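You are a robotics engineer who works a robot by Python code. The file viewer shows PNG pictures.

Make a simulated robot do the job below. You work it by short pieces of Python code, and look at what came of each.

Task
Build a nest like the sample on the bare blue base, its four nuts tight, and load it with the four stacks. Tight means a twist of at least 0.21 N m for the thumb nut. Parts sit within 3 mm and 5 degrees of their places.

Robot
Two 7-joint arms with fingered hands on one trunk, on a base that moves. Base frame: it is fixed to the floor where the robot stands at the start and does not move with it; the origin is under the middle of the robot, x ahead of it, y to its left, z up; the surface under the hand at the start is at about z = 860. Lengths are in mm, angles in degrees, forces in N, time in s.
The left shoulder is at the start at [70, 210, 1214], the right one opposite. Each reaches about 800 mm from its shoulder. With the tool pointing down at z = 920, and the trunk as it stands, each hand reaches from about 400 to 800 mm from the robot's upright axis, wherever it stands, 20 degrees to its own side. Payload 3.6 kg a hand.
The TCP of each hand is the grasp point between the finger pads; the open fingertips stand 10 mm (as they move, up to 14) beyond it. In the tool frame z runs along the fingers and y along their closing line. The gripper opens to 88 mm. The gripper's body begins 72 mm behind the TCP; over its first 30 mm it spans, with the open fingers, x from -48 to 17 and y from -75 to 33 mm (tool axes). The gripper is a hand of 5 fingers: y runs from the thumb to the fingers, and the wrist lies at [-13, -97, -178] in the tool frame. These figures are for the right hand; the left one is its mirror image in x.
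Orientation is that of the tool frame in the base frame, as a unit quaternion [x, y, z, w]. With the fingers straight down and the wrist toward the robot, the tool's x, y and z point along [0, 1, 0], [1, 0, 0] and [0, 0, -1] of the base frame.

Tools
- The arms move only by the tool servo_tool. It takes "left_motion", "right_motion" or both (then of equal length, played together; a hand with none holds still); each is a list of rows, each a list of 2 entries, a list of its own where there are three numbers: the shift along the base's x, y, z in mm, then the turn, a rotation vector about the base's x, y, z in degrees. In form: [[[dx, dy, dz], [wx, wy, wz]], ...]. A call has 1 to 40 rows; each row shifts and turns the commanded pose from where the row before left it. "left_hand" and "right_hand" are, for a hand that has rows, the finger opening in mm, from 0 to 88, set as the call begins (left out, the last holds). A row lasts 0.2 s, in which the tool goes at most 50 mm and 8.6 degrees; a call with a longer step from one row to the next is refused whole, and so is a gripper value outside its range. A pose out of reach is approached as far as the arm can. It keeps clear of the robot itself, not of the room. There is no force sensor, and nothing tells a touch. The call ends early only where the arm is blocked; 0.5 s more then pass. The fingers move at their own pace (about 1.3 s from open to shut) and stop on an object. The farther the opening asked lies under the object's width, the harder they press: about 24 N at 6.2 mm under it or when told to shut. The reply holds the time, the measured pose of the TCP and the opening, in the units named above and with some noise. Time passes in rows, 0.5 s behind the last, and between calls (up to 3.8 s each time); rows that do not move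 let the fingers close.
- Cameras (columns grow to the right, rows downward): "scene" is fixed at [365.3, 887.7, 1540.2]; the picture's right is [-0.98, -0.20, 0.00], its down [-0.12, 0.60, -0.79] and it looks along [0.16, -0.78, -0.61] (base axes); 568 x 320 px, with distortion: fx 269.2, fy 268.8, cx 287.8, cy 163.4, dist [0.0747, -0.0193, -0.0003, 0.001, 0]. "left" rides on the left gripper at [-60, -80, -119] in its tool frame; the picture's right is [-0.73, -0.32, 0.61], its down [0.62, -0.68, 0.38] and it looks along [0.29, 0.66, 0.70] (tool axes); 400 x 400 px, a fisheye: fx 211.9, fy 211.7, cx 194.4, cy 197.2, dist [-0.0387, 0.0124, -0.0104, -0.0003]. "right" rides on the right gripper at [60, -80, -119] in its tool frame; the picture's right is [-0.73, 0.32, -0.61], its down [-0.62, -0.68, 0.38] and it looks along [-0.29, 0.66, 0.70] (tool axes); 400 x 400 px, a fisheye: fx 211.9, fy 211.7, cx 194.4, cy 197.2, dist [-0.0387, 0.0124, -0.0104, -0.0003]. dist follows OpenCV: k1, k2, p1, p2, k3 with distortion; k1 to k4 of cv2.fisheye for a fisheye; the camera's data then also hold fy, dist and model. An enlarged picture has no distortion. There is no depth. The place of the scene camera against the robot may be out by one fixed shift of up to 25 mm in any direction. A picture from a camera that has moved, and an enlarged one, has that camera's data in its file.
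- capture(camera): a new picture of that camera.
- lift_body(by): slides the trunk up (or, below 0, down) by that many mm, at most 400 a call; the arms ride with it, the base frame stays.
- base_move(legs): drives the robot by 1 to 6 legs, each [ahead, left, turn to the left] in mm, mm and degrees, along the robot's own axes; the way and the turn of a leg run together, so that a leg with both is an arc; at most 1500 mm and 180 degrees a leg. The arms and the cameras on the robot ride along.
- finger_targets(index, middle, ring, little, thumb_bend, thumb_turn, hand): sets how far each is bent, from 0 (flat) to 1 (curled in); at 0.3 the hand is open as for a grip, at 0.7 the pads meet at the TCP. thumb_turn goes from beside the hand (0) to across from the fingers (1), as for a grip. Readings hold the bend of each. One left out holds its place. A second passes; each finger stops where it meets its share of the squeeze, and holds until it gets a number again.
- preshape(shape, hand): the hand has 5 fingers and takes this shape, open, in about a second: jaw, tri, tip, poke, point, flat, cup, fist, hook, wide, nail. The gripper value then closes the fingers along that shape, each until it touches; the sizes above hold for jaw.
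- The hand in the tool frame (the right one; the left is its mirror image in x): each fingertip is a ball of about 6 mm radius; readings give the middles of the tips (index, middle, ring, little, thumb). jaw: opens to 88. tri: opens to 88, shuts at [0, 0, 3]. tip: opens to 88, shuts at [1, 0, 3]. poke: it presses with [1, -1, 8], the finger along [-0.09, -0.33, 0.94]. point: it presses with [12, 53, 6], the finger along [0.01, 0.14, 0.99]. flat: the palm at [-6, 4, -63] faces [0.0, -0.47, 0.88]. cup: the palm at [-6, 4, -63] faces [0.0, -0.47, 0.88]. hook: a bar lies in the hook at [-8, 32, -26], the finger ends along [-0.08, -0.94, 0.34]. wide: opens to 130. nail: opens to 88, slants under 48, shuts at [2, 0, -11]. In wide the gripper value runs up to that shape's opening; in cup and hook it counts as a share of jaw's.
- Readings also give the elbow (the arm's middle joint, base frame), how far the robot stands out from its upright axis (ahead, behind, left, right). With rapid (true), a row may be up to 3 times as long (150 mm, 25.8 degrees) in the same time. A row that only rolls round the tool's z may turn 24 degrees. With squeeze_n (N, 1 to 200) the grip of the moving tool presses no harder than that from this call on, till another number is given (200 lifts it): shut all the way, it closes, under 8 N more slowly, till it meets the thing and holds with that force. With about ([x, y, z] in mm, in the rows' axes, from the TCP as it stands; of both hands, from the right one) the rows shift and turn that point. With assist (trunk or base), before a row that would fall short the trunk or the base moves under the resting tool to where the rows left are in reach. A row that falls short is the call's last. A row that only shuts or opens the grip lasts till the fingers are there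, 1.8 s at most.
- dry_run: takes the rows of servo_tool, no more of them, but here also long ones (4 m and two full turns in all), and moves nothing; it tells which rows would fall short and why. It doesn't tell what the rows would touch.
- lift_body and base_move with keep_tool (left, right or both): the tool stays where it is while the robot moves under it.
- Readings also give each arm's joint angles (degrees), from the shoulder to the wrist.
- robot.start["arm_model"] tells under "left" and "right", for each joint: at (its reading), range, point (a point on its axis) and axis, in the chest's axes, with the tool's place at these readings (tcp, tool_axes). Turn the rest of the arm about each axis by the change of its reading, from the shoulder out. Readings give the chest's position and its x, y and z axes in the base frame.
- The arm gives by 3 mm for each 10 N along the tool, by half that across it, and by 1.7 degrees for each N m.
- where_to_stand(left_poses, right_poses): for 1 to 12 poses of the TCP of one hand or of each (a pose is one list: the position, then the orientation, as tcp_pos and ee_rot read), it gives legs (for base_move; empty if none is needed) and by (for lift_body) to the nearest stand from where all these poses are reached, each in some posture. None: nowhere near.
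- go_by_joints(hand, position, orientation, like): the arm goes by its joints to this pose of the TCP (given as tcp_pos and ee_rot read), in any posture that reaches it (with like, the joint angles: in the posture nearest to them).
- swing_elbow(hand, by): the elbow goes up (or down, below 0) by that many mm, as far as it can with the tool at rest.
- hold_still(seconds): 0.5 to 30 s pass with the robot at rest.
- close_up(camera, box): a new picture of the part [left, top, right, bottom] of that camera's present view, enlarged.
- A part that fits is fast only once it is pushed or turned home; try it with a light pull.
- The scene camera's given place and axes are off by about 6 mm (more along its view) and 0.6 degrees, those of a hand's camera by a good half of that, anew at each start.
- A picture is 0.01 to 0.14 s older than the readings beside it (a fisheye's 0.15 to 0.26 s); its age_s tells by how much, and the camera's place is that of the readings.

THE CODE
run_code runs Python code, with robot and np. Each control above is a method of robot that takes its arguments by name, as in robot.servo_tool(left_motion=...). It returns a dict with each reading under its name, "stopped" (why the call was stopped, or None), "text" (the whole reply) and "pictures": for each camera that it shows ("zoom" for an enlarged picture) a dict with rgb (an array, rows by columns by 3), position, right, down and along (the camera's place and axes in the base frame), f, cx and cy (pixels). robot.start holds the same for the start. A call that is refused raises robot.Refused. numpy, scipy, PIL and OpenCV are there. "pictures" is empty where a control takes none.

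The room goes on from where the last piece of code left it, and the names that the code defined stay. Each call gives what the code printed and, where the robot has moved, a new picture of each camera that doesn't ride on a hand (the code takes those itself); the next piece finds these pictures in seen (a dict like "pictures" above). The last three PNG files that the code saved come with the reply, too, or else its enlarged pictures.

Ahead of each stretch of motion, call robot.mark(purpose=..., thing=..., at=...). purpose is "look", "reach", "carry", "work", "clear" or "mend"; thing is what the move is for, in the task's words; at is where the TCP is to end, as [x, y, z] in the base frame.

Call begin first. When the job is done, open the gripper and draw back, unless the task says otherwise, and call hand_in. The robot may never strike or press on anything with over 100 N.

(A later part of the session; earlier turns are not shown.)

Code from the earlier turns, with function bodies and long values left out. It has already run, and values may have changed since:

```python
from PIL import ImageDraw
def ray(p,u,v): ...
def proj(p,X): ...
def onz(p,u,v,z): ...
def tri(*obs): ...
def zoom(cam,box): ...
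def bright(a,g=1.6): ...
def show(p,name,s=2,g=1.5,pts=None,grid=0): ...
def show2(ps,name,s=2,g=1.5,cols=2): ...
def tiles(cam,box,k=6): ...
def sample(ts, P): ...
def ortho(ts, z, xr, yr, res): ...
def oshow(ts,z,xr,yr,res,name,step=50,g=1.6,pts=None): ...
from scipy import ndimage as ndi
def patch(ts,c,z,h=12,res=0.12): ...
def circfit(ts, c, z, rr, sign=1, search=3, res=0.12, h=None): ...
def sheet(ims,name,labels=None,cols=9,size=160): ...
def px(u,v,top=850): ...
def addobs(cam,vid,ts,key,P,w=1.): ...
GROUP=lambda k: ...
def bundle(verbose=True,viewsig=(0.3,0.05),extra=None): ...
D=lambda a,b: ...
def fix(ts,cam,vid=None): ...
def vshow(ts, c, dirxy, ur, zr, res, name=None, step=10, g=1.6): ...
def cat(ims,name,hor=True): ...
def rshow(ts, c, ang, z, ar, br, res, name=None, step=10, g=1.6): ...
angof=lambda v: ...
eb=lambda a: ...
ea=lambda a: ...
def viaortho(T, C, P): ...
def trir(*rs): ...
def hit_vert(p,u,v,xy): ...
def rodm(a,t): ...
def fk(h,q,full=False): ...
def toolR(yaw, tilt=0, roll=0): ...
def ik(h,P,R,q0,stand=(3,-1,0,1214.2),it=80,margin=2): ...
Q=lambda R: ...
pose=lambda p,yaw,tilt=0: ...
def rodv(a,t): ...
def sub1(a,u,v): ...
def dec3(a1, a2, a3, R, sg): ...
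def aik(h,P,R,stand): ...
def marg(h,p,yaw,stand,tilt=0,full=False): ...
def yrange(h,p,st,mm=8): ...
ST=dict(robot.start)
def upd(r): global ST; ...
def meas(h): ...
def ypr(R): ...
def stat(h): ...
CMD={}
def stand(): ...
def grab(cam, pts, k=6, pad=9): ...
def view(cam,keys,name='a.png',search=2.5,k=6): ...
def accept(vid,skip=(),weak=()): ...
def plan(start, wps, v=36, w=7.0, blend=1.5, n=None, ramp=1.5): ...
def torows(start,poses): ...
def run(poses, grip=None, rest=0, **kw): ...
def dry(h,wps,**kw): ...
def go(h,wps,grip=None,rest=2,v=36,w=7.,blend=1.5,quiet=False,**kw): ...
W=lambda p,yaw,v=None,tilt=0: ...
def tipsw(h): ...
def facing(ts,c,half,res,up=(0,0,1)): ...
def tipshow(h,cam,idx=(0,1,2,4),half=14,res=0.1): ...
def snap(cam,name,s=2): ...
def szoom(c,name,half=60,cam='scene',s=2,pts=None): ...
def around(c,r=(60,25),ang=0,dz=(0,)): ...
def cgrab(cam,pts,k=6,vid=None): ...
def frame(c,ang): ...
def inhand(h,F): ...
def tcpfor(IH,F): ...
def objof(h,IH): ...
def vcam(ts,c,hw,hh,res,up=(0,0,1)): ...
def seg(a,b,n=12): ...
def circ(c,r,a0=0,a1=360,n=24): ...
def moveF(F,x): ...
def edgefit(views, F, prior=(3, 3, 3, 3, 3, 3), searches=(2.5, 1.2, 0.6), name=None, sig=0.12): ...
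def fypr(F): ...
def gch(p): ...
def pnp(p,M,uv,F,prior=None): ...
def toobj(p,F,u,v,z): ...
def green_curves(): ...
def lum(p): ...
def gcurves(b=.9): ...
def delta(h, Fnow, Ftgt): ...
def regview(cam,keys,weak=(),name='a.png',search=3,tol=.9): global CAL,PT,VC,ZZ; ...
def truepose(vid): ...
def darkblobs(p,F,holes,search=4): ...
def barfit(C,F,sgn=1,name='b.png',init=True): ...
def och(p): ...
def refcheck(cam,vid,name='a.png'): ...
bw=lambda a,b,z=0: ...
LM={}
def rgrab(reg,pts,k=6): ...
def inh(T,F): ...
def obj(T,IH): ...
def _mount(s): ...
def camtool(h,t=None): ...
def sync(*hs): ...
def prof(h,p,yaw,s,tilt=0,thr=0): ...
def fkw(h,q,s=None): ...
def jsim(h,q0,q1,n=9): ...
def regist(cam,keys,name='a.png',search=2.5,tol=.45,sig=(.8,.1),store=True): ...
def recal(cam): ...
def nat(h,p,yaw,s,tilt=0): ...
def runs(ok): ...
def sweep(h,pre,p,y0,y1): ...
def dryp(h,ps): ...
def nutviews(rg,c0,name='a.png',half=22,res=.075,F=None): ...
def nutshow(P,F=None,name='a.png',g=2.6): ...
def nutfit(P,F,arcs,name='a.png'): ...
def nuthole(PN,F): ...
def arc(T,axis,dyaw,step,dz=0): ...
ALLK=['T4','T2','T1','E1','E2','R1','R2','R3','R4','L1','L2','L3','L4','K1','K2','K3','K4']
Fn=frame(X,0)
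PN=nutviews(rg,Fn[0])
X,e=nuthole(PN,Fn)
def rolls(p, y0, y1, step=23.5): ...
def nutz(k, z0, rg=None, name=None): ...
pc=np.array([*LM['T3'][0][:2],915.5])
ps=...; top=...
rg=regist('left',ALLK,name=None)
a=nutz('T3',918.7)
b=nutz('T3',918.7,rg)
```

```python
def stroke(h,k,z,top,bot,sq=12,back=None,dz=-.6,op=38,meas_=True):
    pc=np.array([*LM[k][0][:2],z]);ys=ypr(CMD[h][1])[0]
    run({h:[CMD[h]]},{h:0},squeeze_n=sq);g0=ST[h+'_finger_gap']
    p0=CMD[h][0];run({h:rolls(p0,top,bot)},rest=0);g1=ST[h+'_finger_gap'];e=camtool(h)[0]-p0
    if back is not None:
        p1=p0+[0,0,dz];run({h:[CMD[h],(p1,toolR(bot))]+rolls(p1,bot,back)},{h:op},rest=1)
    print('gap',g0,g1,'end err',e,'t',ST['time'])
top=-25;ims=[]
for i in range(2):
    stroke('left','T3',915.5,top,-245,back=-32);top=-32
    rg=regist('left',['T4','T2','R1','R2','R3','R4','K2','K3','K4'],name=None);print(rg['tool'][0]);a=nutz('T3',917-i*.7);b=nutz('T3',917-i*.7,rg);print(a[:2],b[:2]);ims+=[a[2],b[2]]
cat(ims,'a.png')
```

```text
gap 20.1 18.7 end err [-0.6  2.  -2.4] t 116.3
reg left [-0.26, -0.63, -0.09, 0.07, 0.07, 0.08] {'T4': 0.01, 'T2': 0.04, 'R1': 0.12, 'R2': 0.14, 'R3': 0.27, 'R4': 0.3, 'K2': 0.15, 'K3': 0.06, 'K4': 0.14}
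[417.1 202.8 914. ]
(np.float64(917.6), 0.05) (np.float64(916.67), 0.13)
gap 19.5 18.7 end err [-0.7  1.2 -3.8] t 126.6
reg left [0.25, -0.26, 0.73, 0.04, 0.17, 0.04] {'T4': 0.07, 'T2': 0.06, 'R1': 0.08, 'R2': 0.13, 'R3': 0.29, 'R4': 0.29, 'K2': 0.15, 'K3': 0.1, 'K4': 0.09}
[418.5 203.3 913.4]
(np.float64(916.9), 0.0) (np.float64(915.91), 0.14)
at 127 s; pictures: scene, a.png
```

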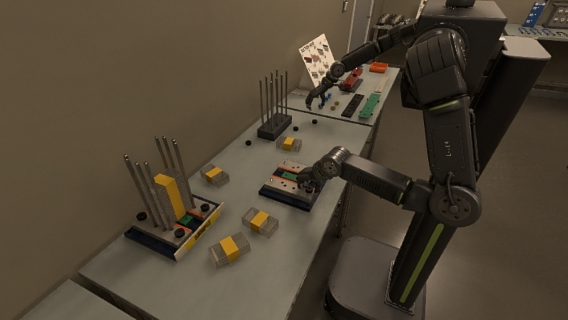

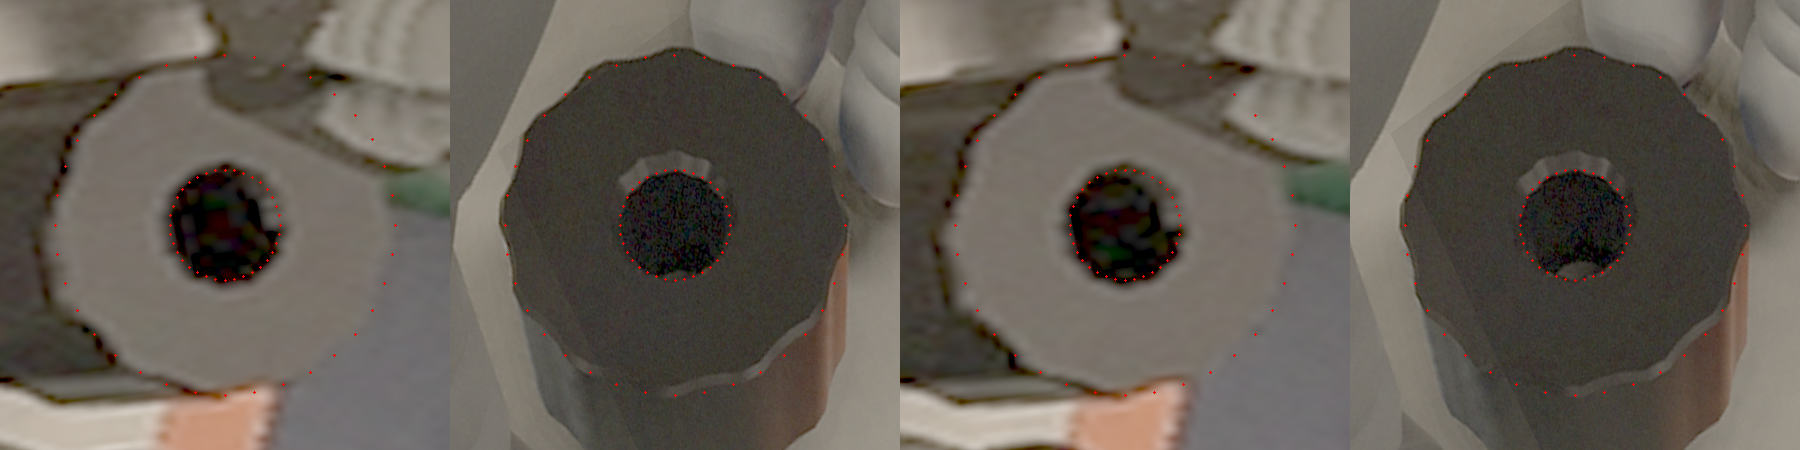

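```python
def lobe(C,c):
    t=np.radians(np.arange(0,360,1.));rs=np.arange(11.5,15.5,.05)
    P=c+rs[None,:,None]*np.c_[np.cos(t),np.sin(t),0*t][:,None,:];a=np.log(sample(C,P).mean(2)+6);g=np.abs(ndi.gaussian_filter(a,(1,3),order=(0,1)));r=rs[g.argmax(1)];w=g.max(1)
    w=np.minimum(w,np.percentile(w,60))*(np.abs(r-np.median(r))<.9);r=r-ndi.median_filter(r,30,mode='wrap');z=(w*np.clip(r,-.5,.5)*np.exp(12j*t)).sum()/w.sum();return round(np.degrees(np.angle(z))/12%30,1),round(abs(z),3)
ims=[]
for i in range(2):
    stroke('left','T3',0,-32,-245,back=-32,dz=0)
    rg=regist('left',['T4','T2','R1','R2','R3','R4','K2','K3','K4'],name=None);print(rg['tool'][0]);a=nutz('T3',915.5-i*.7);b=nutz('T3',915.2-i*.7,rg);print(a[:2],b[:2]);ims+=[a[2],b[2]]
cat(ims,'a.png')
```

```text
gap 21.1 19.7 end err [ 0.2  0.7 -2.1] t 136.6
reg left [-0.19, -1.25, -0.54, 0.06, 0.09, 0.02] {'T4': 0.02, 'T2': 0.05, 'R1': 0.13, 'R2': 0.15, 'R3': 0.23, 'R4': 0.27, 'K2': 0.13, 'K3': 0.05, 'K4': 0.13}
[417.9 203.3 913.3]
(np.float64(916.15), 0.04) (np.float64(916.04), 0.18)
gap 20.1 18.7 end err [ 1.2 -1.3 -0.3] t 146.6
reg left [1.31, -1.16, -0.46, 0.06, 0.13, 0.1] {'T4': 0.01, 'T2': 0.07, 'R1': 0.09, 'R2': 0.12, 'R3': 0.21, 'R4': 0.23, 'K2': 0.14, 'K3': 0.06, 'K4': 0.1}
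[418.1 203.4 913.4]
(np.float64(915.49), 0.01) (np.float64(915.03), 0.0)
at 147 s; pictures: scene, a.png
```

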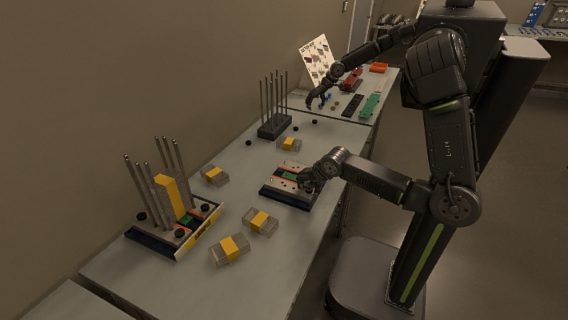

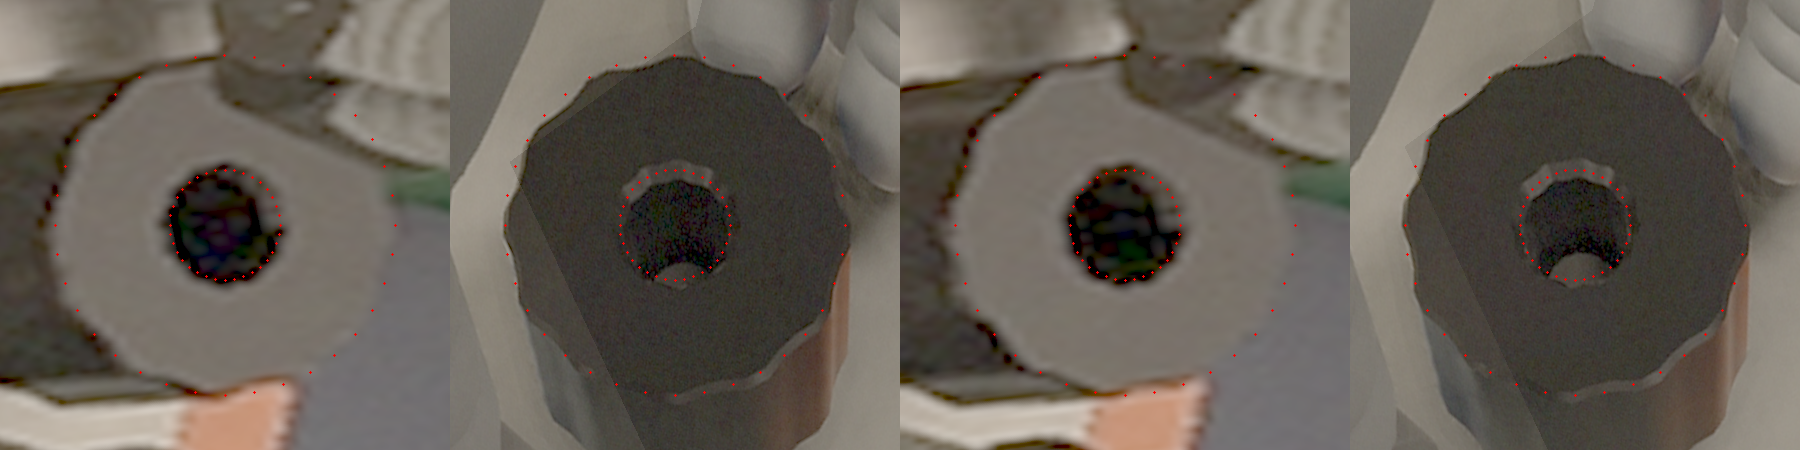

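```python
stroke('left','T3',0,-32,-245,back=-32,dz=0)
rg=regist('left',['T4','T2','R1','R2','R3','R4','K2','K3','K4'],name=None);print(rg['tool'][0]);a=nutz('T3',914.8);b=nutz('T3',914.2,rg);print(a[:2],b[:2]);cat([a[2],b[2]],'a.png')
c=np.array([*LM['T3'][0][:2],a[0]]);print(lobe(rgrab(rg,around(c,(16,16))),c))
```

```text
gap 20.8 19.2 end err [-0.8  1.8 -1.5] t 157.4
reg left [-0.81, -0.09, 2.29, 0.15, 0.03, -0.01] {'T4': 0.05, 'T2': 0.01, 'R1': 0.11, 'R2': 0.15, 'R3': 0.23, 'R4': 0.27, 'K2': 0.2, 'K4': 0.12}
[417.5 202.9 914.7]
(np.float64(914.66), 0.01) (np.float64(914.48), 0.13)
(np.float64(24.5), np.float64(0.126))
at 157 s; pictures: scene, a.png
```

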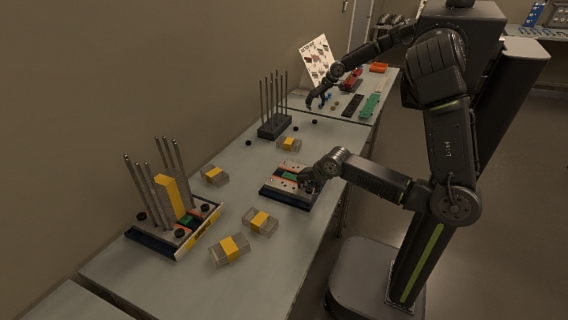

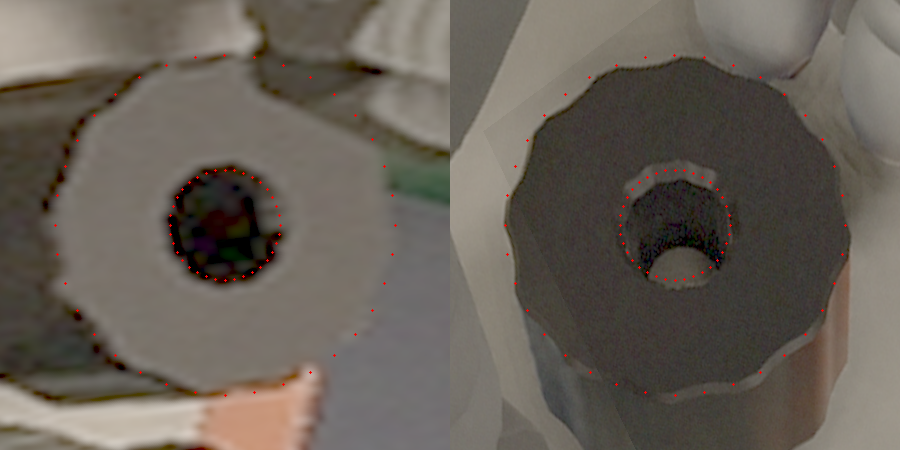

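```python
def nutlook(h,k,z=914.3):
    # lobe angle in the world, from the hand camera, centred on the hole
    c=np.array([*LM[k][0][:2],z]);C=cgrab(h,around(c,(18,18)));P,r,s,im=circfit(C,c,z,(3.8,4.8),1,search=3.5)
    o=C[0]['position'];P=P+(P-o)/np.linalg.norm(P-o)*0;c2=P+np.r_[(P-o)[:2]/np.linalg.norm((P-o)[:2])*.4,0]
    return lobe(C,c2),rshow(C,c2,0,z,(-24,24),(-24,24),.11,step=0,g=2.6)
def firm(h,k,y0,steps,sq=200):
    run({h:[CMD[h]]},{h:0},squeeze_n=sq);p0=CMD[h][0];y=y0;ims=[]
    L,im=nutlook(h,k);ims.append(im);print('y',y,'lobe',L,'gap',ST[h+'_finger_gap'])
    for d in steps:
        run({h:rolls(p0,y,y-d,19)},rest=1);y-=d;L,im=nutlook(h,k);ims.append(im);T=camtool(h)
        print('y',y,'lobe',L,'gap',ST[h+'_finger_gap'],'err',T[0]-p0,np.round(ypr(T[1])-[y,0,0],2).tolist(),ST[h+'_fingertips'][0],ST[h+'_fingertips'][1],ST[h+'_fingertips'][4])
    cat(ims,'a.png');return y
y=firm('left','T3',-32,[75,75])
```

```text
y -32 lobe (np.float64(25.7), np.float64(0.12)) gap 18.5
y -107 lobe (np.float64(16.9), np.float64(0.063)) gap 16.3 err [ 0.2 -0.6 -1.2] [0.11, 0.02, 0.31] [-9.5, 15.2, 2.7] [7.8, 15.0, 3.6] [0.8, -16.8, 1.9]
y -182 lobe (np.float64(28.9), np.float64(0.139)) gap 15.5 err [-1.5  0.1 -0.9] [360.22, 0.23, -0.14] [-8.5, 14.1, 3.8] [6.1, 15.1, 3.9] [0.8, -16.8, 1.9]
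at 163 s; pictures: scene, a.png
```

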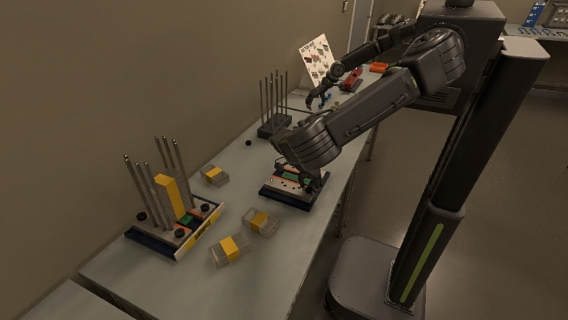

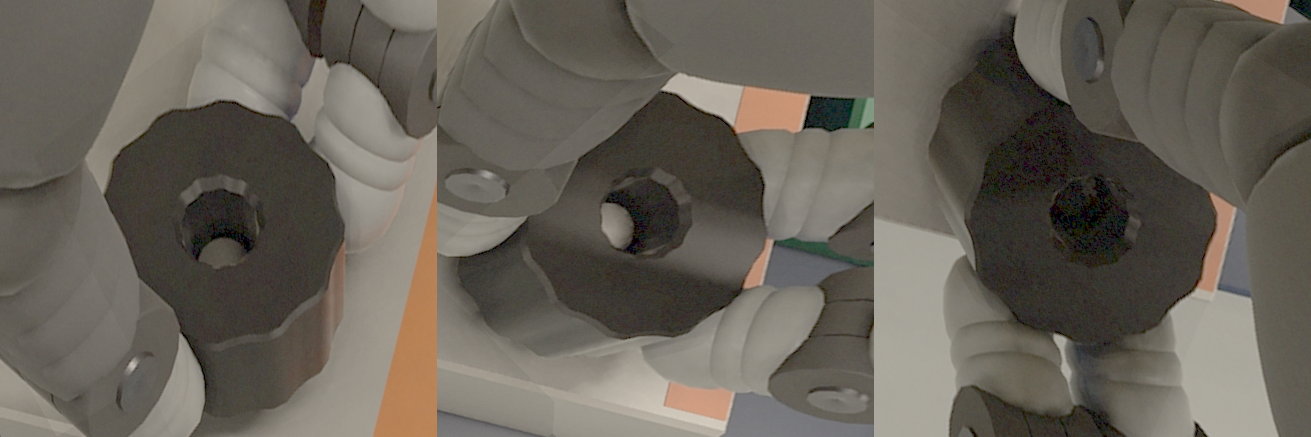

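```python
def more(h,k,y,steps):
    p0=CMD[h][0];ims=[]
    for d in steps:
        run({h:rolls(p0,y,y-d,19)},rest=1);y-=d;L,im=nutlook(h,k);ims.append(im);T=camtool(h)
        print('y',y,'lobe',L,'gap',ST[h+'_finger_gap'],'err',T[0]-p0,np.round((ypr(T[1])-[y,0,0]+180)%360-180,2).tolist(),ST[h+'_fingertips'][0],ST[h+'_fingertips'][1],ST[h+'_fingertips'][4])
    cat(ims,'a.png');return y
y=more('left','T3',y,[45,15])
```

```text
y -227 lobe (np.float64(13.2), np.float64(0.061)) gap 15.5 err [-1.5  0.3 -2.4] [0.17, 0.33, 0.22] [-8.2, 14.7, 2.8] [6.1, 15.1, 3.9] [-1.5, -17.1, 1.8]
y -242 lobe (np.float64(22.8), np.float64(0.085)) gap 15.5 err [-0.9  0.7 -1.8] [-0.12, 0.3, 0.26] [-8.1, 14.2, 3.2] [6.1, 15.1, 3.9] [-1.5, -17.1, 1.8]
at 165 s; pictures: scene, a.png
```

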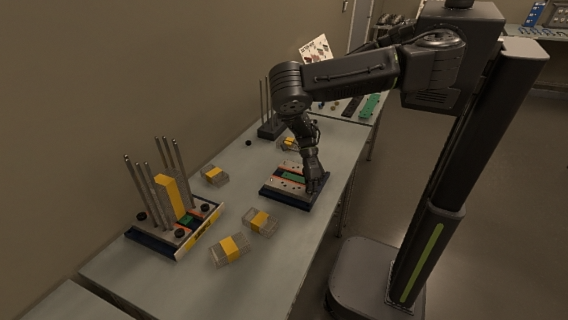

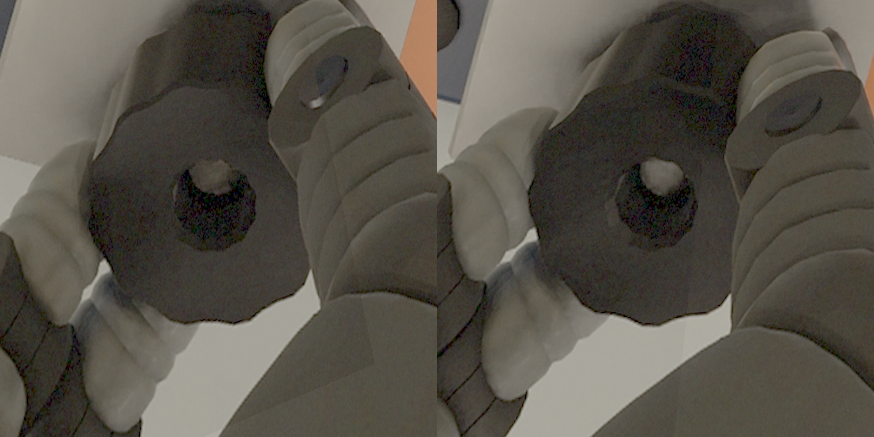

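```python
def back(h,y,top,op=38,dz=0):
    p1=CMD[h][0]+[0,0,dz];run({h:[CMD[h],(p1,toolR(y))]+rolls(p1,y,top)},{h:op},rest=1)
back('left',y,-32)
rg=regist('left',['T4','T2','R1','R2','R3','R4','K2','K3','K4'],name=None);print(rg['tool'][0]);a=nutz('T3',914.);b=nutz('T3',913.8,rg);print(a[:2],b[:2]);cat([a[2],b[2]],'a.png')
c=np.array([*LM['T3'][0][:2],a[0]]);print(lobe(rgrab(rg,around(c,(16,16))),c))
# side view of the gap under the nut from the right hand camera, and the sample nut by the same measure
LM['S1']=(np.array([734.2,349.6,914]),);a2=nutz('S1',914);print(a2[:2]);a2[2].save('b.png')
z=szoom(c,'c.png',30,cam='right',s=2)
```

```text
reg left [0.77, 0.59, 0.65, 0.07, 0.12, 0.07] {'T4': 0.06, 'T2': 0.07, 'R1': 0.11, 'R2': 0.14, 'R3': 0.2, 'R4': 0.22, 'K2': 0.15, 'K3': 0.05, 'K4': 0.02}
[418.2 204.1 913.1]
(np.float64(914.25), 0.93) (np.float64(913.96), 0.16)
(np.float64(29.1), np.float64(0.13))
(np.float64(913.88), 1.25)
at 170 s; pictures: scene, a.png, b.png, c.png
```

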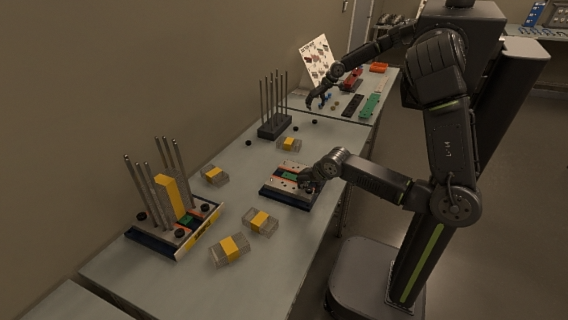

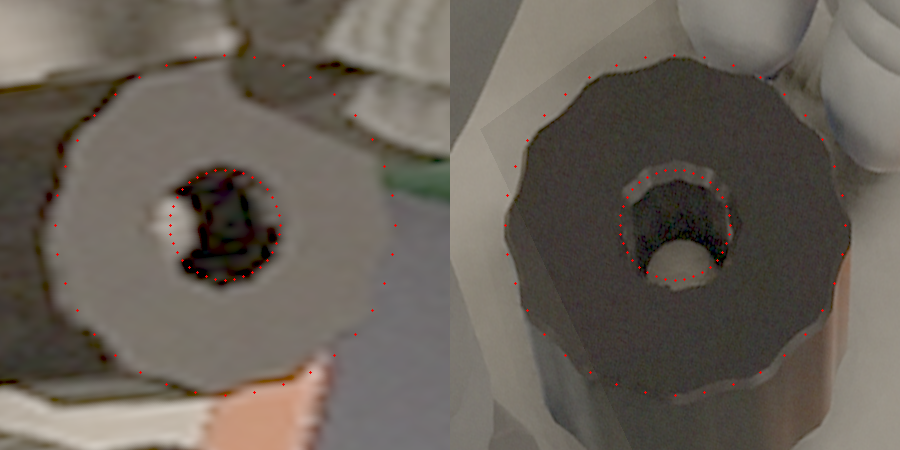

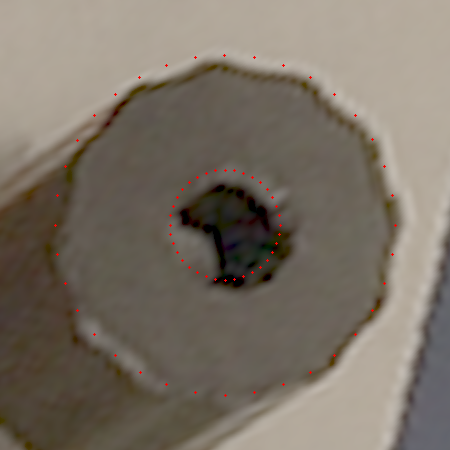

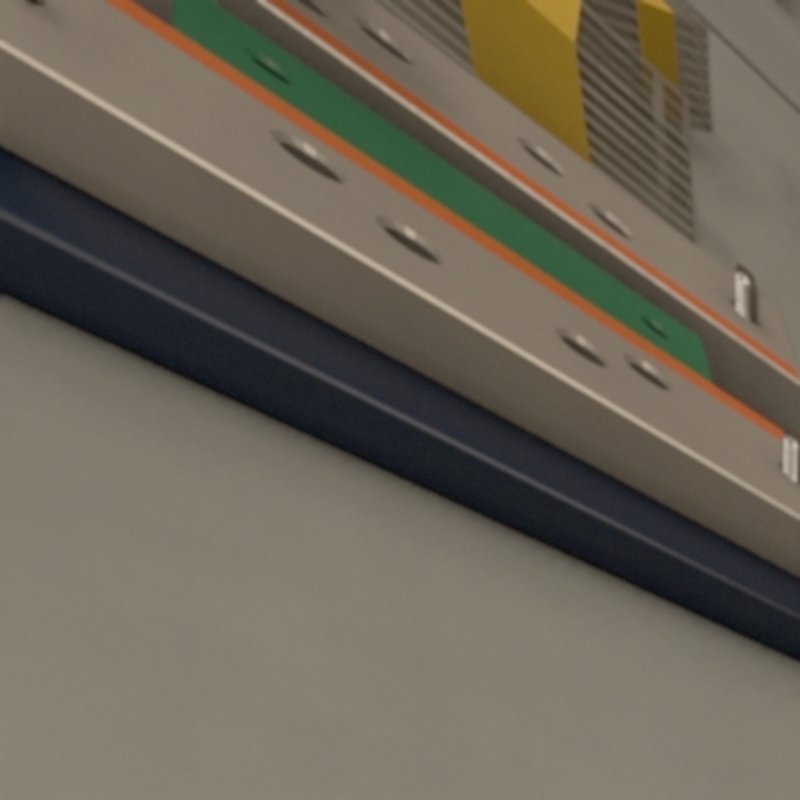

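```python
def nutlook(h,k,z=914.3):
    c=np.array([*LM[k][0][:2],z]);C=cgrab(h,around(c,(18,18)));p=vcam(C,c,24,24,.06)
    # fit a 12-lobed rim (centre, phase) to the edge picture
    a=np.log(ortho(C,z,(c[0]-20,c[0]+20),(c[1]-20,c[1]+20),.08).mean(2)+6);g=ndi.gaussian_filter(a,2);gy,gx=np.gradient(g);t=np.radians(np.arange(0,360,1.5))
    def sc(x):
        r=x[3]+.27*np.cos(12*(t-np.radians(x[2])));dr=-.27*12*np.sin(12*(t-np.radians(x[2])));X=x[0]+r*np.cos(t);Y=x[1]+r*np.sin(t);an=t-np.arctan2(dr,r)
        co=[(20-X)/.08,(20-Y)/.08];v=-(ndi.map_coordinates(gy,co,order=1)*np.cos(an)+ndi.map_coordinates(gx,co,order=1)*np.sin(an));return np.sqrt(np.clip(v,0,None)).mean()
    b=max(((sc((x,y,0,13.45))+sc((x,y,15,13.45)),x,y) for x in np.arange(-2.5,2.6,.25) for y in np.arange(-2.5,2.6,.25)))
    from scipy.optimize import minimize
    rs=[minimize(lambda x:-sc(x),[b[1],b[2],ph,13.45],method='Nelder-Mead',options=dict(initial_simplex=np.array([b[1],b[2],ph,13.45])+np.vstack([np.zeros(4),np.diag([.2,.2,4,.1])]),xatol=.02,fatol=1e-5)) for ph in(0,10,20)]
    x=min(rs,key=lambda s:s.fun).x;c2=c+[x[0],x[1],0];im=rshow(C,c2,0,z,(-22,22),(-22,22),.1,step=0,g=2.6);d=ImageDraw.Draw(im)
    for k_ in range(12):
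        an=np.radians(x[2]+30*k_);d.line([220-145*np.sin(an),220-145*np.cos(an),220-160*np.sin(an),220-160*np.cos(an)],fill=(255,0,0),width=2)
    return (round(float(x[2]%30),1),round(float(x[3]),2)),im
L,im0=nutlook('left','T3');print(L)
y=firm('left','T3',-32,[15,15,15])
```

```text
(29.0, 13.49)
y -32 lobe (29.0, 13.11) gap 16.6
y -47 lobe (17.8, 13.45) gap 15.4 err [-0.1  1.  -1.1] [0.04, 0.22, -0.04] [-7.4, 16.0, 4.5] [8.4, 16.2, 3.0] [-1.0, -15.1, 2.1]
y -62 lobe (1.1, 13.54) gap 15.2 err [-0.5  0.8 -0.1] [0.0, 0.32, 0.02] [-8.9, 14.9, 3.6] [6.8, 15.6, 2.9] [0.7, -16.1, 3.2]
y -77 lobe (16.6, 13.43) gap 16.1 err [-1.2  0.4 -1.5] [0.18, 0.49, 0.07] [-6.5, 16.0, 3.4] [7.7, 16.1, 3.0] [0.7, -16.1, 3.2]
at 176 s; pictures: scene, a.png
```

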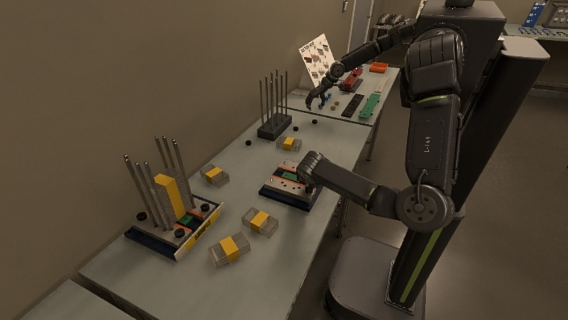

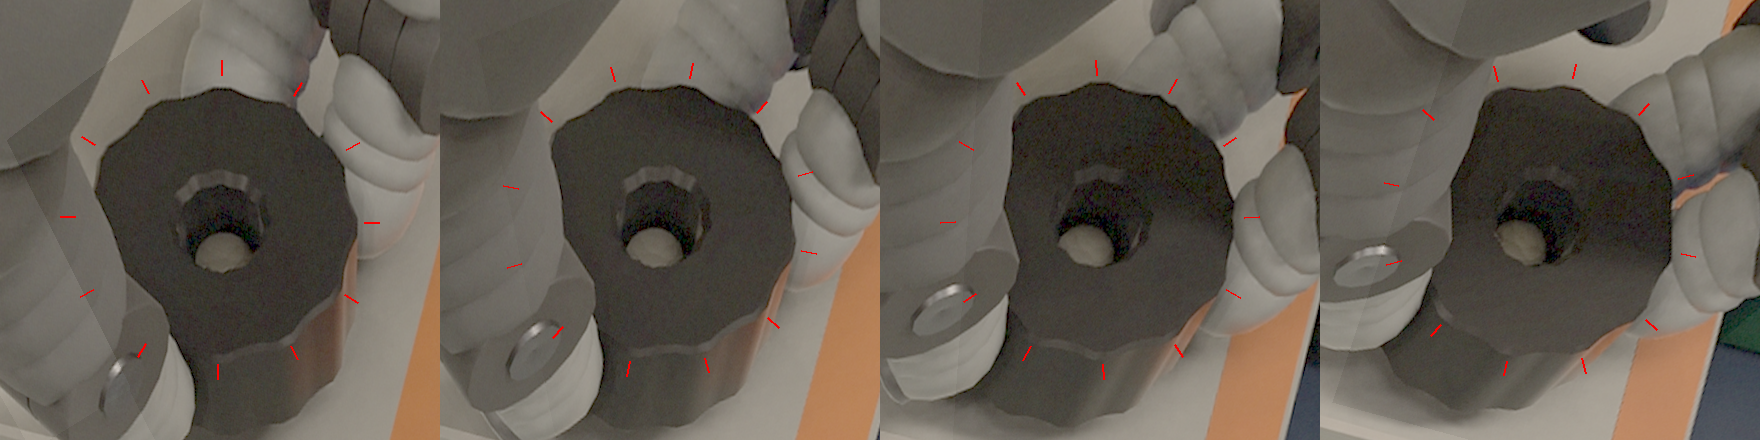

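```python
y=more('left','T3',y,[45,45,45])
```

```text
y -122 lobe (14.6, 13.48) gap 16.8 err [ 0.9 -0.2 -1.7] [0.38, 0.2, 0.35] [-6.9, 15.6, 4.3] [8.1, 14.9, 2.6] [-2.2, -16.9, 1.8]
y -167 lobe (5.3, 13.44) gap 15.8 err [-2.5  5.5 -2.1] [0.3, 0.53, -0.06] [-7.4, 10.2, 3.1] [8.3, 16.5, 3.2] [-4.5, -12.5, 0.3]
y -212 lobe (29.1, 13.51) gap 4.8 err [-3.8 10.2 -2.1] [-0.17, 0.8, 0.19] [-8.8, 2.7, 2.1] [4.3, 9.0, 1.6] [-10.5, 1.6, -3.7]
at 180 s; pictures: scene, a.png
```

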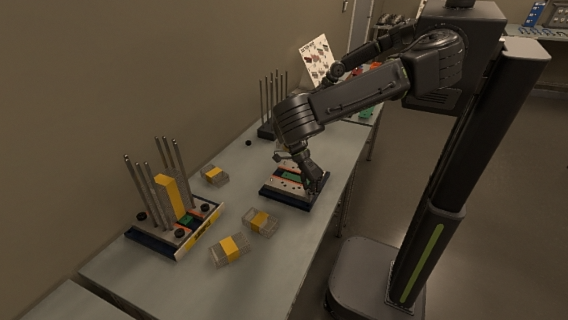

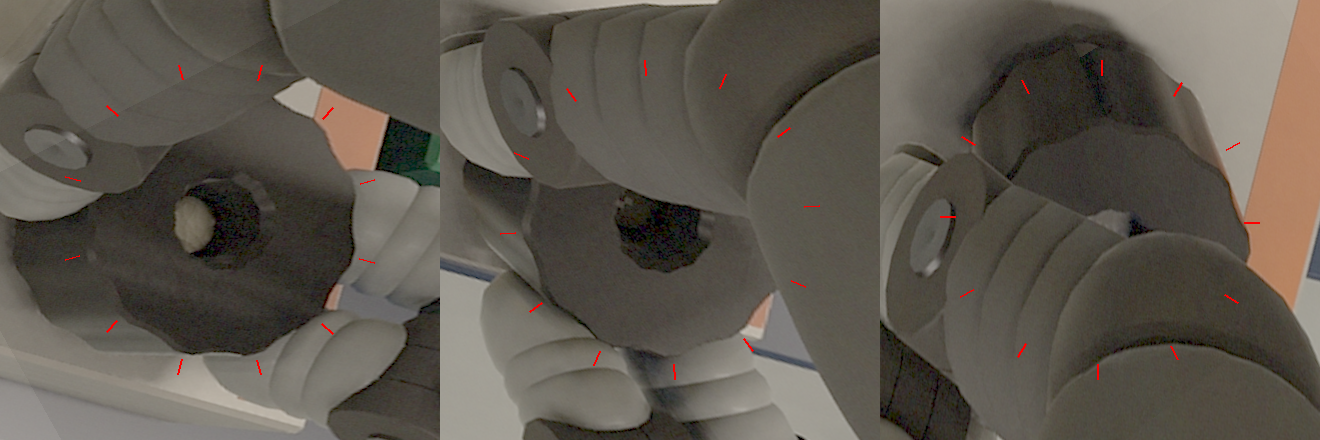

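```python
run({'left':[CMD['left']]*3},{'left':42},rest=1);stat('left');print(ST['left_fingertips'])
rg=regist('left',ALLK,name=None);print(rg['tool'][0],ypr(rg['tool'][1]))
L,im=nutlook('left','T3',913.6);b=nutz('T3',913.5,rg);print(L,b[:2]);cat([im,b[2]],'a.png')
```

```text
left t 182.2 tcp [418.4 205.1 912.6] ypr [148.    0.4   0.3] cmd [418.1 202.4 914.3] [148.  -0.   0.] gap 44.3 q [71.2, 41.3, -117.8, 98.8, -85.9, 80.8, 39.3] elb [438.6, 369.6, 1272.2]
[[-6.5, 25.6, 2.8], [8.7, 26.5, 2.3], [20.9, -5.6, -47.2], [30.5, -6.9, -51.8], [-0.1, -28.1, 3.1]]
reg left [-0.7, -0.76, 0.62, -0.03, -0.01, -0.16] {'T4': 0.29, 'E1': 0.22, 'E2': 0.25, 'R3': 0.29, 'R4': 0.31, 'L1': 0.25, 'L2': 0.14, 'L3': 0.09, 'L4': 0.12, 'K3': 0.05}
[417.3 204.1 912.9] [147.9   0.3   0.5]
(5.8, 13.59) (np.float64(914.29), 0.21)
at 182 s; pictures: scene, a.png
```

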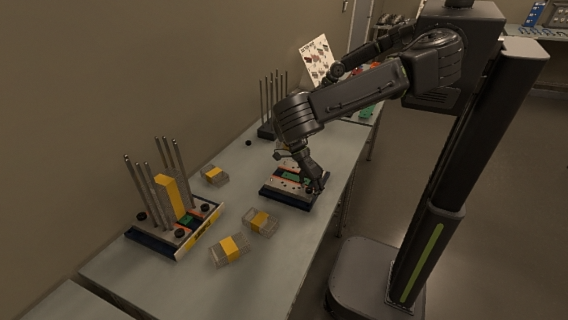

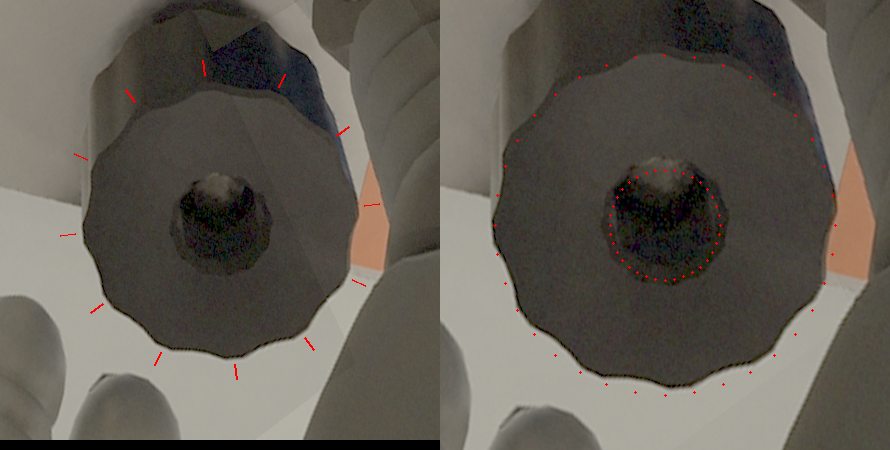

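```python
def fine(h,keys):
    import io,contextlib
    with contextlib.redirect_stdout(io.StringIO()): rg=regist(h,keys,name=None,sig=(3,.6),tol=.7,store=False)
    return rg
KS=['T4','E1','E2','R3','R4','L1','L2','L3','L4','K3']
def rep(h,k,keys,tag):
    rg=fine(h,keys);T=rg['tool'];L,im=nutlook(h,k,913.8);yc=ypr(CMD[h][1])[0];e=(ypr(T[1])-[yc,0,0]+180)%360-180;T2=camtool(h);e2=(ypr(T2[1])-[yc,0,0]+180)%360-180
    print(tag,'lobe',L,'pos err',T[0]-CMD[h][0],'ang err',np.round(e,2).tolist(),'raw',np.round(e2,2).tolist(),'n',rg['n'],'q',ST[h+'_joint angles'],'tips',[ST[h+'_fingertips'][i] for i in(0,1,4)]);return im
p0=CMD['left'][0]+[.5,-1.2,1.5];ims=[]
run({'left':[(p0,toolR(-212))]},rest=0);run({'left':[CMD['left']]},{'left':0},squeeze_n=200);upd(robot.hold_still(seconds=.5));ims.append(rep('left','T3',KS,'closed'))
for y in(-224,-236):
    run({'left':[(p0,toolR(y))]},rest=3);ims.append(rep('left','T3',KS,y))
run({'left':[CMD['left']]*3},{'left':42},rest=2);ims.append(rep('left','T3',KS,'open'));cat(ims,'a.png')
```

```text
closed lobe (5.7, 13.4) pos err [-0.4  0.6 -1.3] ang err [-0.02, 0.3, 0.38] raw [0.06, 0.32, 0.28] n 10 q [72.3, 40.5, -119.4, 98.5, -84.9, 79.7, 39.3] tips [[-8.1, 15.7, 3.2], [6.9, 16.1, 3.3], [0.5, -16.0, 2.3]]
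-224 lobe (5.0, 13.62) pos err [-1.5  0.6 -1. ] ang err [0.03, 0.22, 0.48] raw [0.04, 0.27, 0.38] n 10 q [77.7, 36.1, -127.5, 100.9, -86.4, 78.0, 34.3] tips [[-7.5, 14.8, 3.6], [6.7, 14.9, 1.6], [-4.3, -16.1, 1.6]]
-236 lobe (5.2, 13.68) pos err [-0.8  0.7 -1. ] ang err [0.32, 0.19, 0.49] raw [0.37, 0.39, 0.45] n 10 q [82.3, 31.0, -134.9, 103.2, -88.0, 75.7, 29.6] tips [[-8.6, 16.2, 3.0], [8.4, 14.6, 3.5], [-6.4, -16.0, 2.6]]
open lobe (5.4, 13.67) pos err [-0.2  0.9 -1.1] ang err [-0.03, 0.2, 0.41] raw [-0.01, 0.3, 0.37] n 10 q [82.3, 31.0, -135.0, 103.2, -88.3, 75.7, 29.5] tips [[-7.0, 27.7, 2.7], [6.4, 28.5, 2.7], [-0.2, -28.4, 2.8]]
at 190 s; pictures: scene, a.png
```

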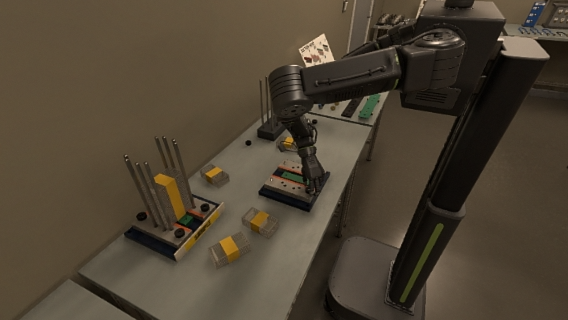

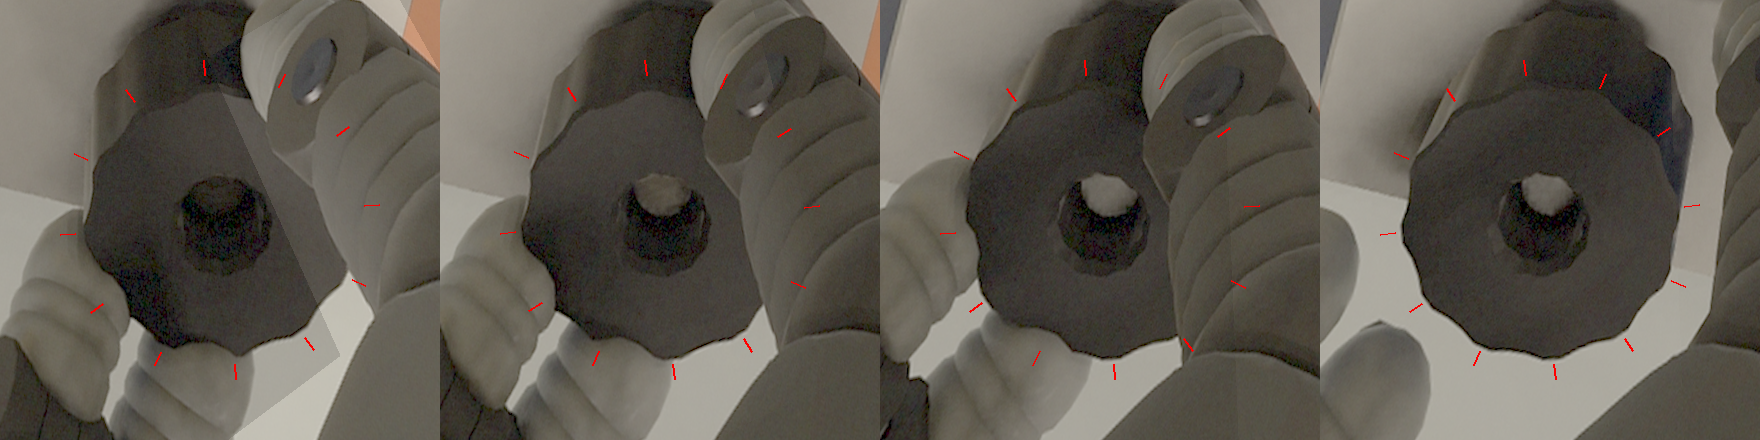

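```python
def onnut(k,yaw,z,off=(0,0)):
    R=toolR(yaw);return (np.array([*LM[k][0][:2],z])-R@np.array([off[0],off[1],0.]),R)
def torque_run(h,k,keys,y0,n,z,off,step=12,corr=(0,0,0),lim=3.5):
    run({h:[CMD[h]]},{h:0},squeeze_n=200);ims=[rep(h,k,keys,'closed')];y=y0
    for i in range(n):
        ps=[onnut(k,y-step*f,z,off) for f in(.5,1)];y-=step;run({h:[(p+corr,R) for p,R in ps]},rest=3);ims.append(rep(h,k,keys,y))
        if np.linalg.norm((fine(h,keys)['tool'][0]-CMD[h][0]+corr)[:2])>lim: break
    cat(ims,'a.png');return y
corr=np.array([.4,-1.2,1.])
p1=CMD['left'][0];T=onnut('T3',-170,914.8,(-2.5,0))
run({'left':rolls(p1,-236,-176)+[(T[0]+corr,T[1])]},rest=1)
y=torque_run('left','T3',KS,-170,3,914.8,(-2.5,0),corr=corr)
```

```text
closed lobe (5.5, 13.46) pos err [-0.6  0.4  0.7] ang err [-0.23, 0.37, -0.27] raw [0.0, 0.21, -0.08] n 9 q [77.0, 47.4, -125.5, 97.0, -65.2, 60.6, 57.2] tips [[-8.0, 15.9, 4.1], [7.9, 14.0, 3.0], [0.3, -17.0, 3.1]]
-182 lobe (4.9, 13.34) pos err [ 0.1 -1.3 -0. ] ang err [-0.22, 0.4, -0.15] raw [-0.06, 0.32, 0.04] n 10 q [77.6, 44.0, -126.2, 96.6, -68.4, 65.1, 51.5] tips [[-5.3, 17.1, 3.8], [7.8, 13.2, 2.9], [-3.4, -15.6, 2.8]]
-194 lobe (5.4, 13.57) pos err [-6.7  0.5  0.6] ang err [0.0, 0.47, 0.13] raw [0.1, 0.54, 0.11] n 10 q [78.1, 41.0, -127.5, 97.4, -72.2, 68.7, 46.5] tips [[-9.5, 10.1, 4.6], [9.4, 6.8, 1.9], [9.6, 4.8, -3.2]]
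at 196 s; pictures: scene, a.png
```

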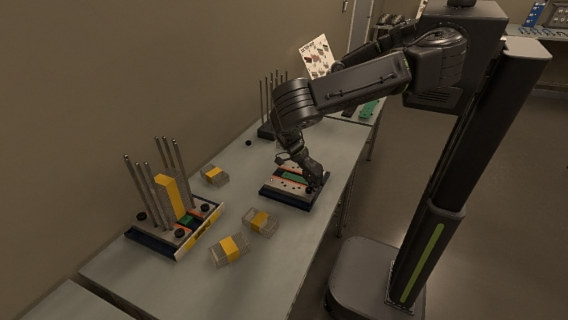

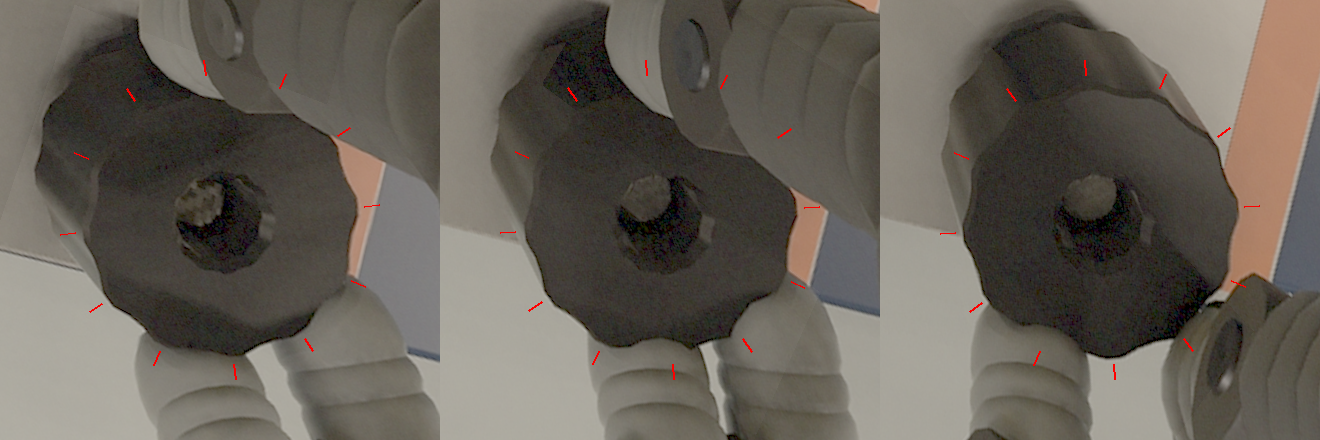

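```python
run({'left':[CMD['left']]*4},{'left':40},rest=0)
corr=np.array([.4,-.8,.3]);T=onnut('T3',-194,911.3,(-.7,0))
run({'left':[((CMD['left'][0]+T[0]+corr)/2,T[1]),(T[0]+corr,T[1])]},rest=2);im=rep('left','T3',KS,'open')
y=torque_run('left','T3',KS,-194,3,911.3,(-.7,0),corr=corr,step=11)
```

```text
open lobe (5.7, 13.59) pos err [-0.9  0.4 -0.7] ang err [-0.01, 0.23, 0.06] raw [0.18, 0.32, 0.08] n 10 q [77.7, 40.9, -127.5, 96.5, -72.6, 68.3, 46.0] tips [[-7.0, 26.1, 3.4], [6.5, 26.5, 2.4], [-0.3, -26.5, 3.3]]
closed lobe (5.9, 13.55) pos err [-1.1  0.2 -1. ] ang err [-0.05, 0.23, 0.05] raw [0.13, 0.35, 0.14] n 10 q [77.7, 40.8, -127.5, 96.5, -72.6, 68.3, 46.0] tips [[-8.0, 16.3, 3.3], [7.9, 15.1, 3.1], [0.6, -17.0, 2.0]]
-205 lobe (5.5, 13.47) pos err [-1.4 -0.1 -1. ] ang err [0.01, 0.13, -0.04] raw [0.0, 0.36, 0.08] n 9 q [78.3, 38.1, -128.8, 97.3, -76.6, 71.2, 41.4] tips [[-6.0, 15.9, 3.4], [8.5, 12.9, 3.9], [-1.7, -16.8, 1.8]]
-216 lobe (5.7, 13.48) pos err [-1.4  0.2 -1.2] ang err [0.13, 0.34, 0.05] raw [0.12, 0.41, 0.05] n 10 q [80.4, 35.0, -131.9, 99.3, -79.8, 72.5, 37.3] tips [[-6.0, 15.9, 3.4], [9.2, 12.6, 2.3], [-3.5, -16.8, 1.7]]
-227 lobe (2.9, 13.57) pos err [-1.   0.  -1.2] ang err [0.43, 0.15, 0.28] raw [0.38, 0.26, 0.27] n 10 q [81.1, 32.7, -133.4, 101.2, -84.4, 74.2, 33.3] tips [[-8.0, 15.7, 2.7], [10.0, 12.4, 2.1], [-3.5, -16.8, 1.7]]
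at 203 s; pictures: scene, a.png
```

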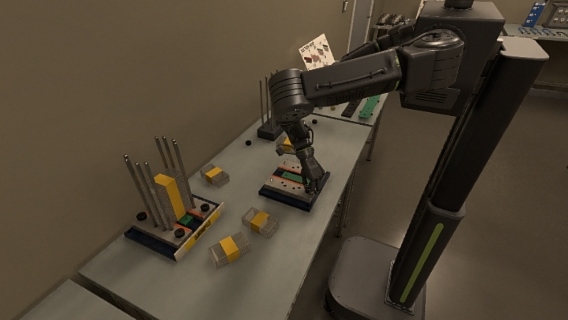

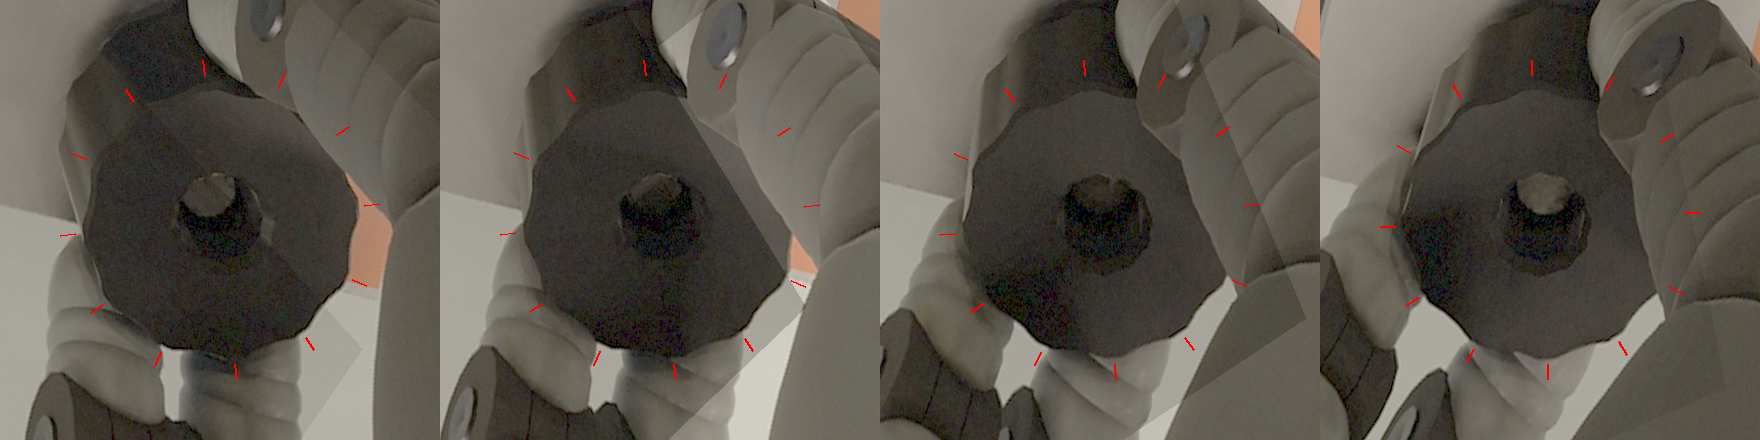

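```python
ps=[onnut('T3',yy,911.3,(-.7,0)) for yy in(-232,-237)];run({'left':[(p+corr,R) for p,R in ps]},rest=3);y=-237
im1=rep('left','T3',KS,y)
run({'left':[CMD['left']]*3},{'left':42},rest=2);im2=rep('left','T3',KS,'open');cat([im1,im2],'a.png')
```

```text
-237 lobe (27.7, 13.55) pos err [-1.3 -0.  -1.3] ang err [0.85, 0.18, 0.25] raw [0.73, 0.29, 0.27] n 10 q [81.7, 30.5, -135.0, 102.9, -88.6, 75.6, 29.9] tips [[-8.0, 15.7, 2.7], [10.0, 12.4, 2.1], [-5.2, -16.3, 1.7]]
open lobe (28.3, 13.69) pos err [-1.4  0.6 -1.5] ang err [0.05, 0.29, 0.23] raw [0.15, 0.38, 0.14] n 9 q [81.8, 30.4, -135.2, 103.1, -89.1, 75.6, 29.6] tips [[-7.2, 27.0, 4.4], [7.9, 26.6, 2.9], [0.3, -28.3, 2.2]]
at 206 s; pictures: scene, a.png
```

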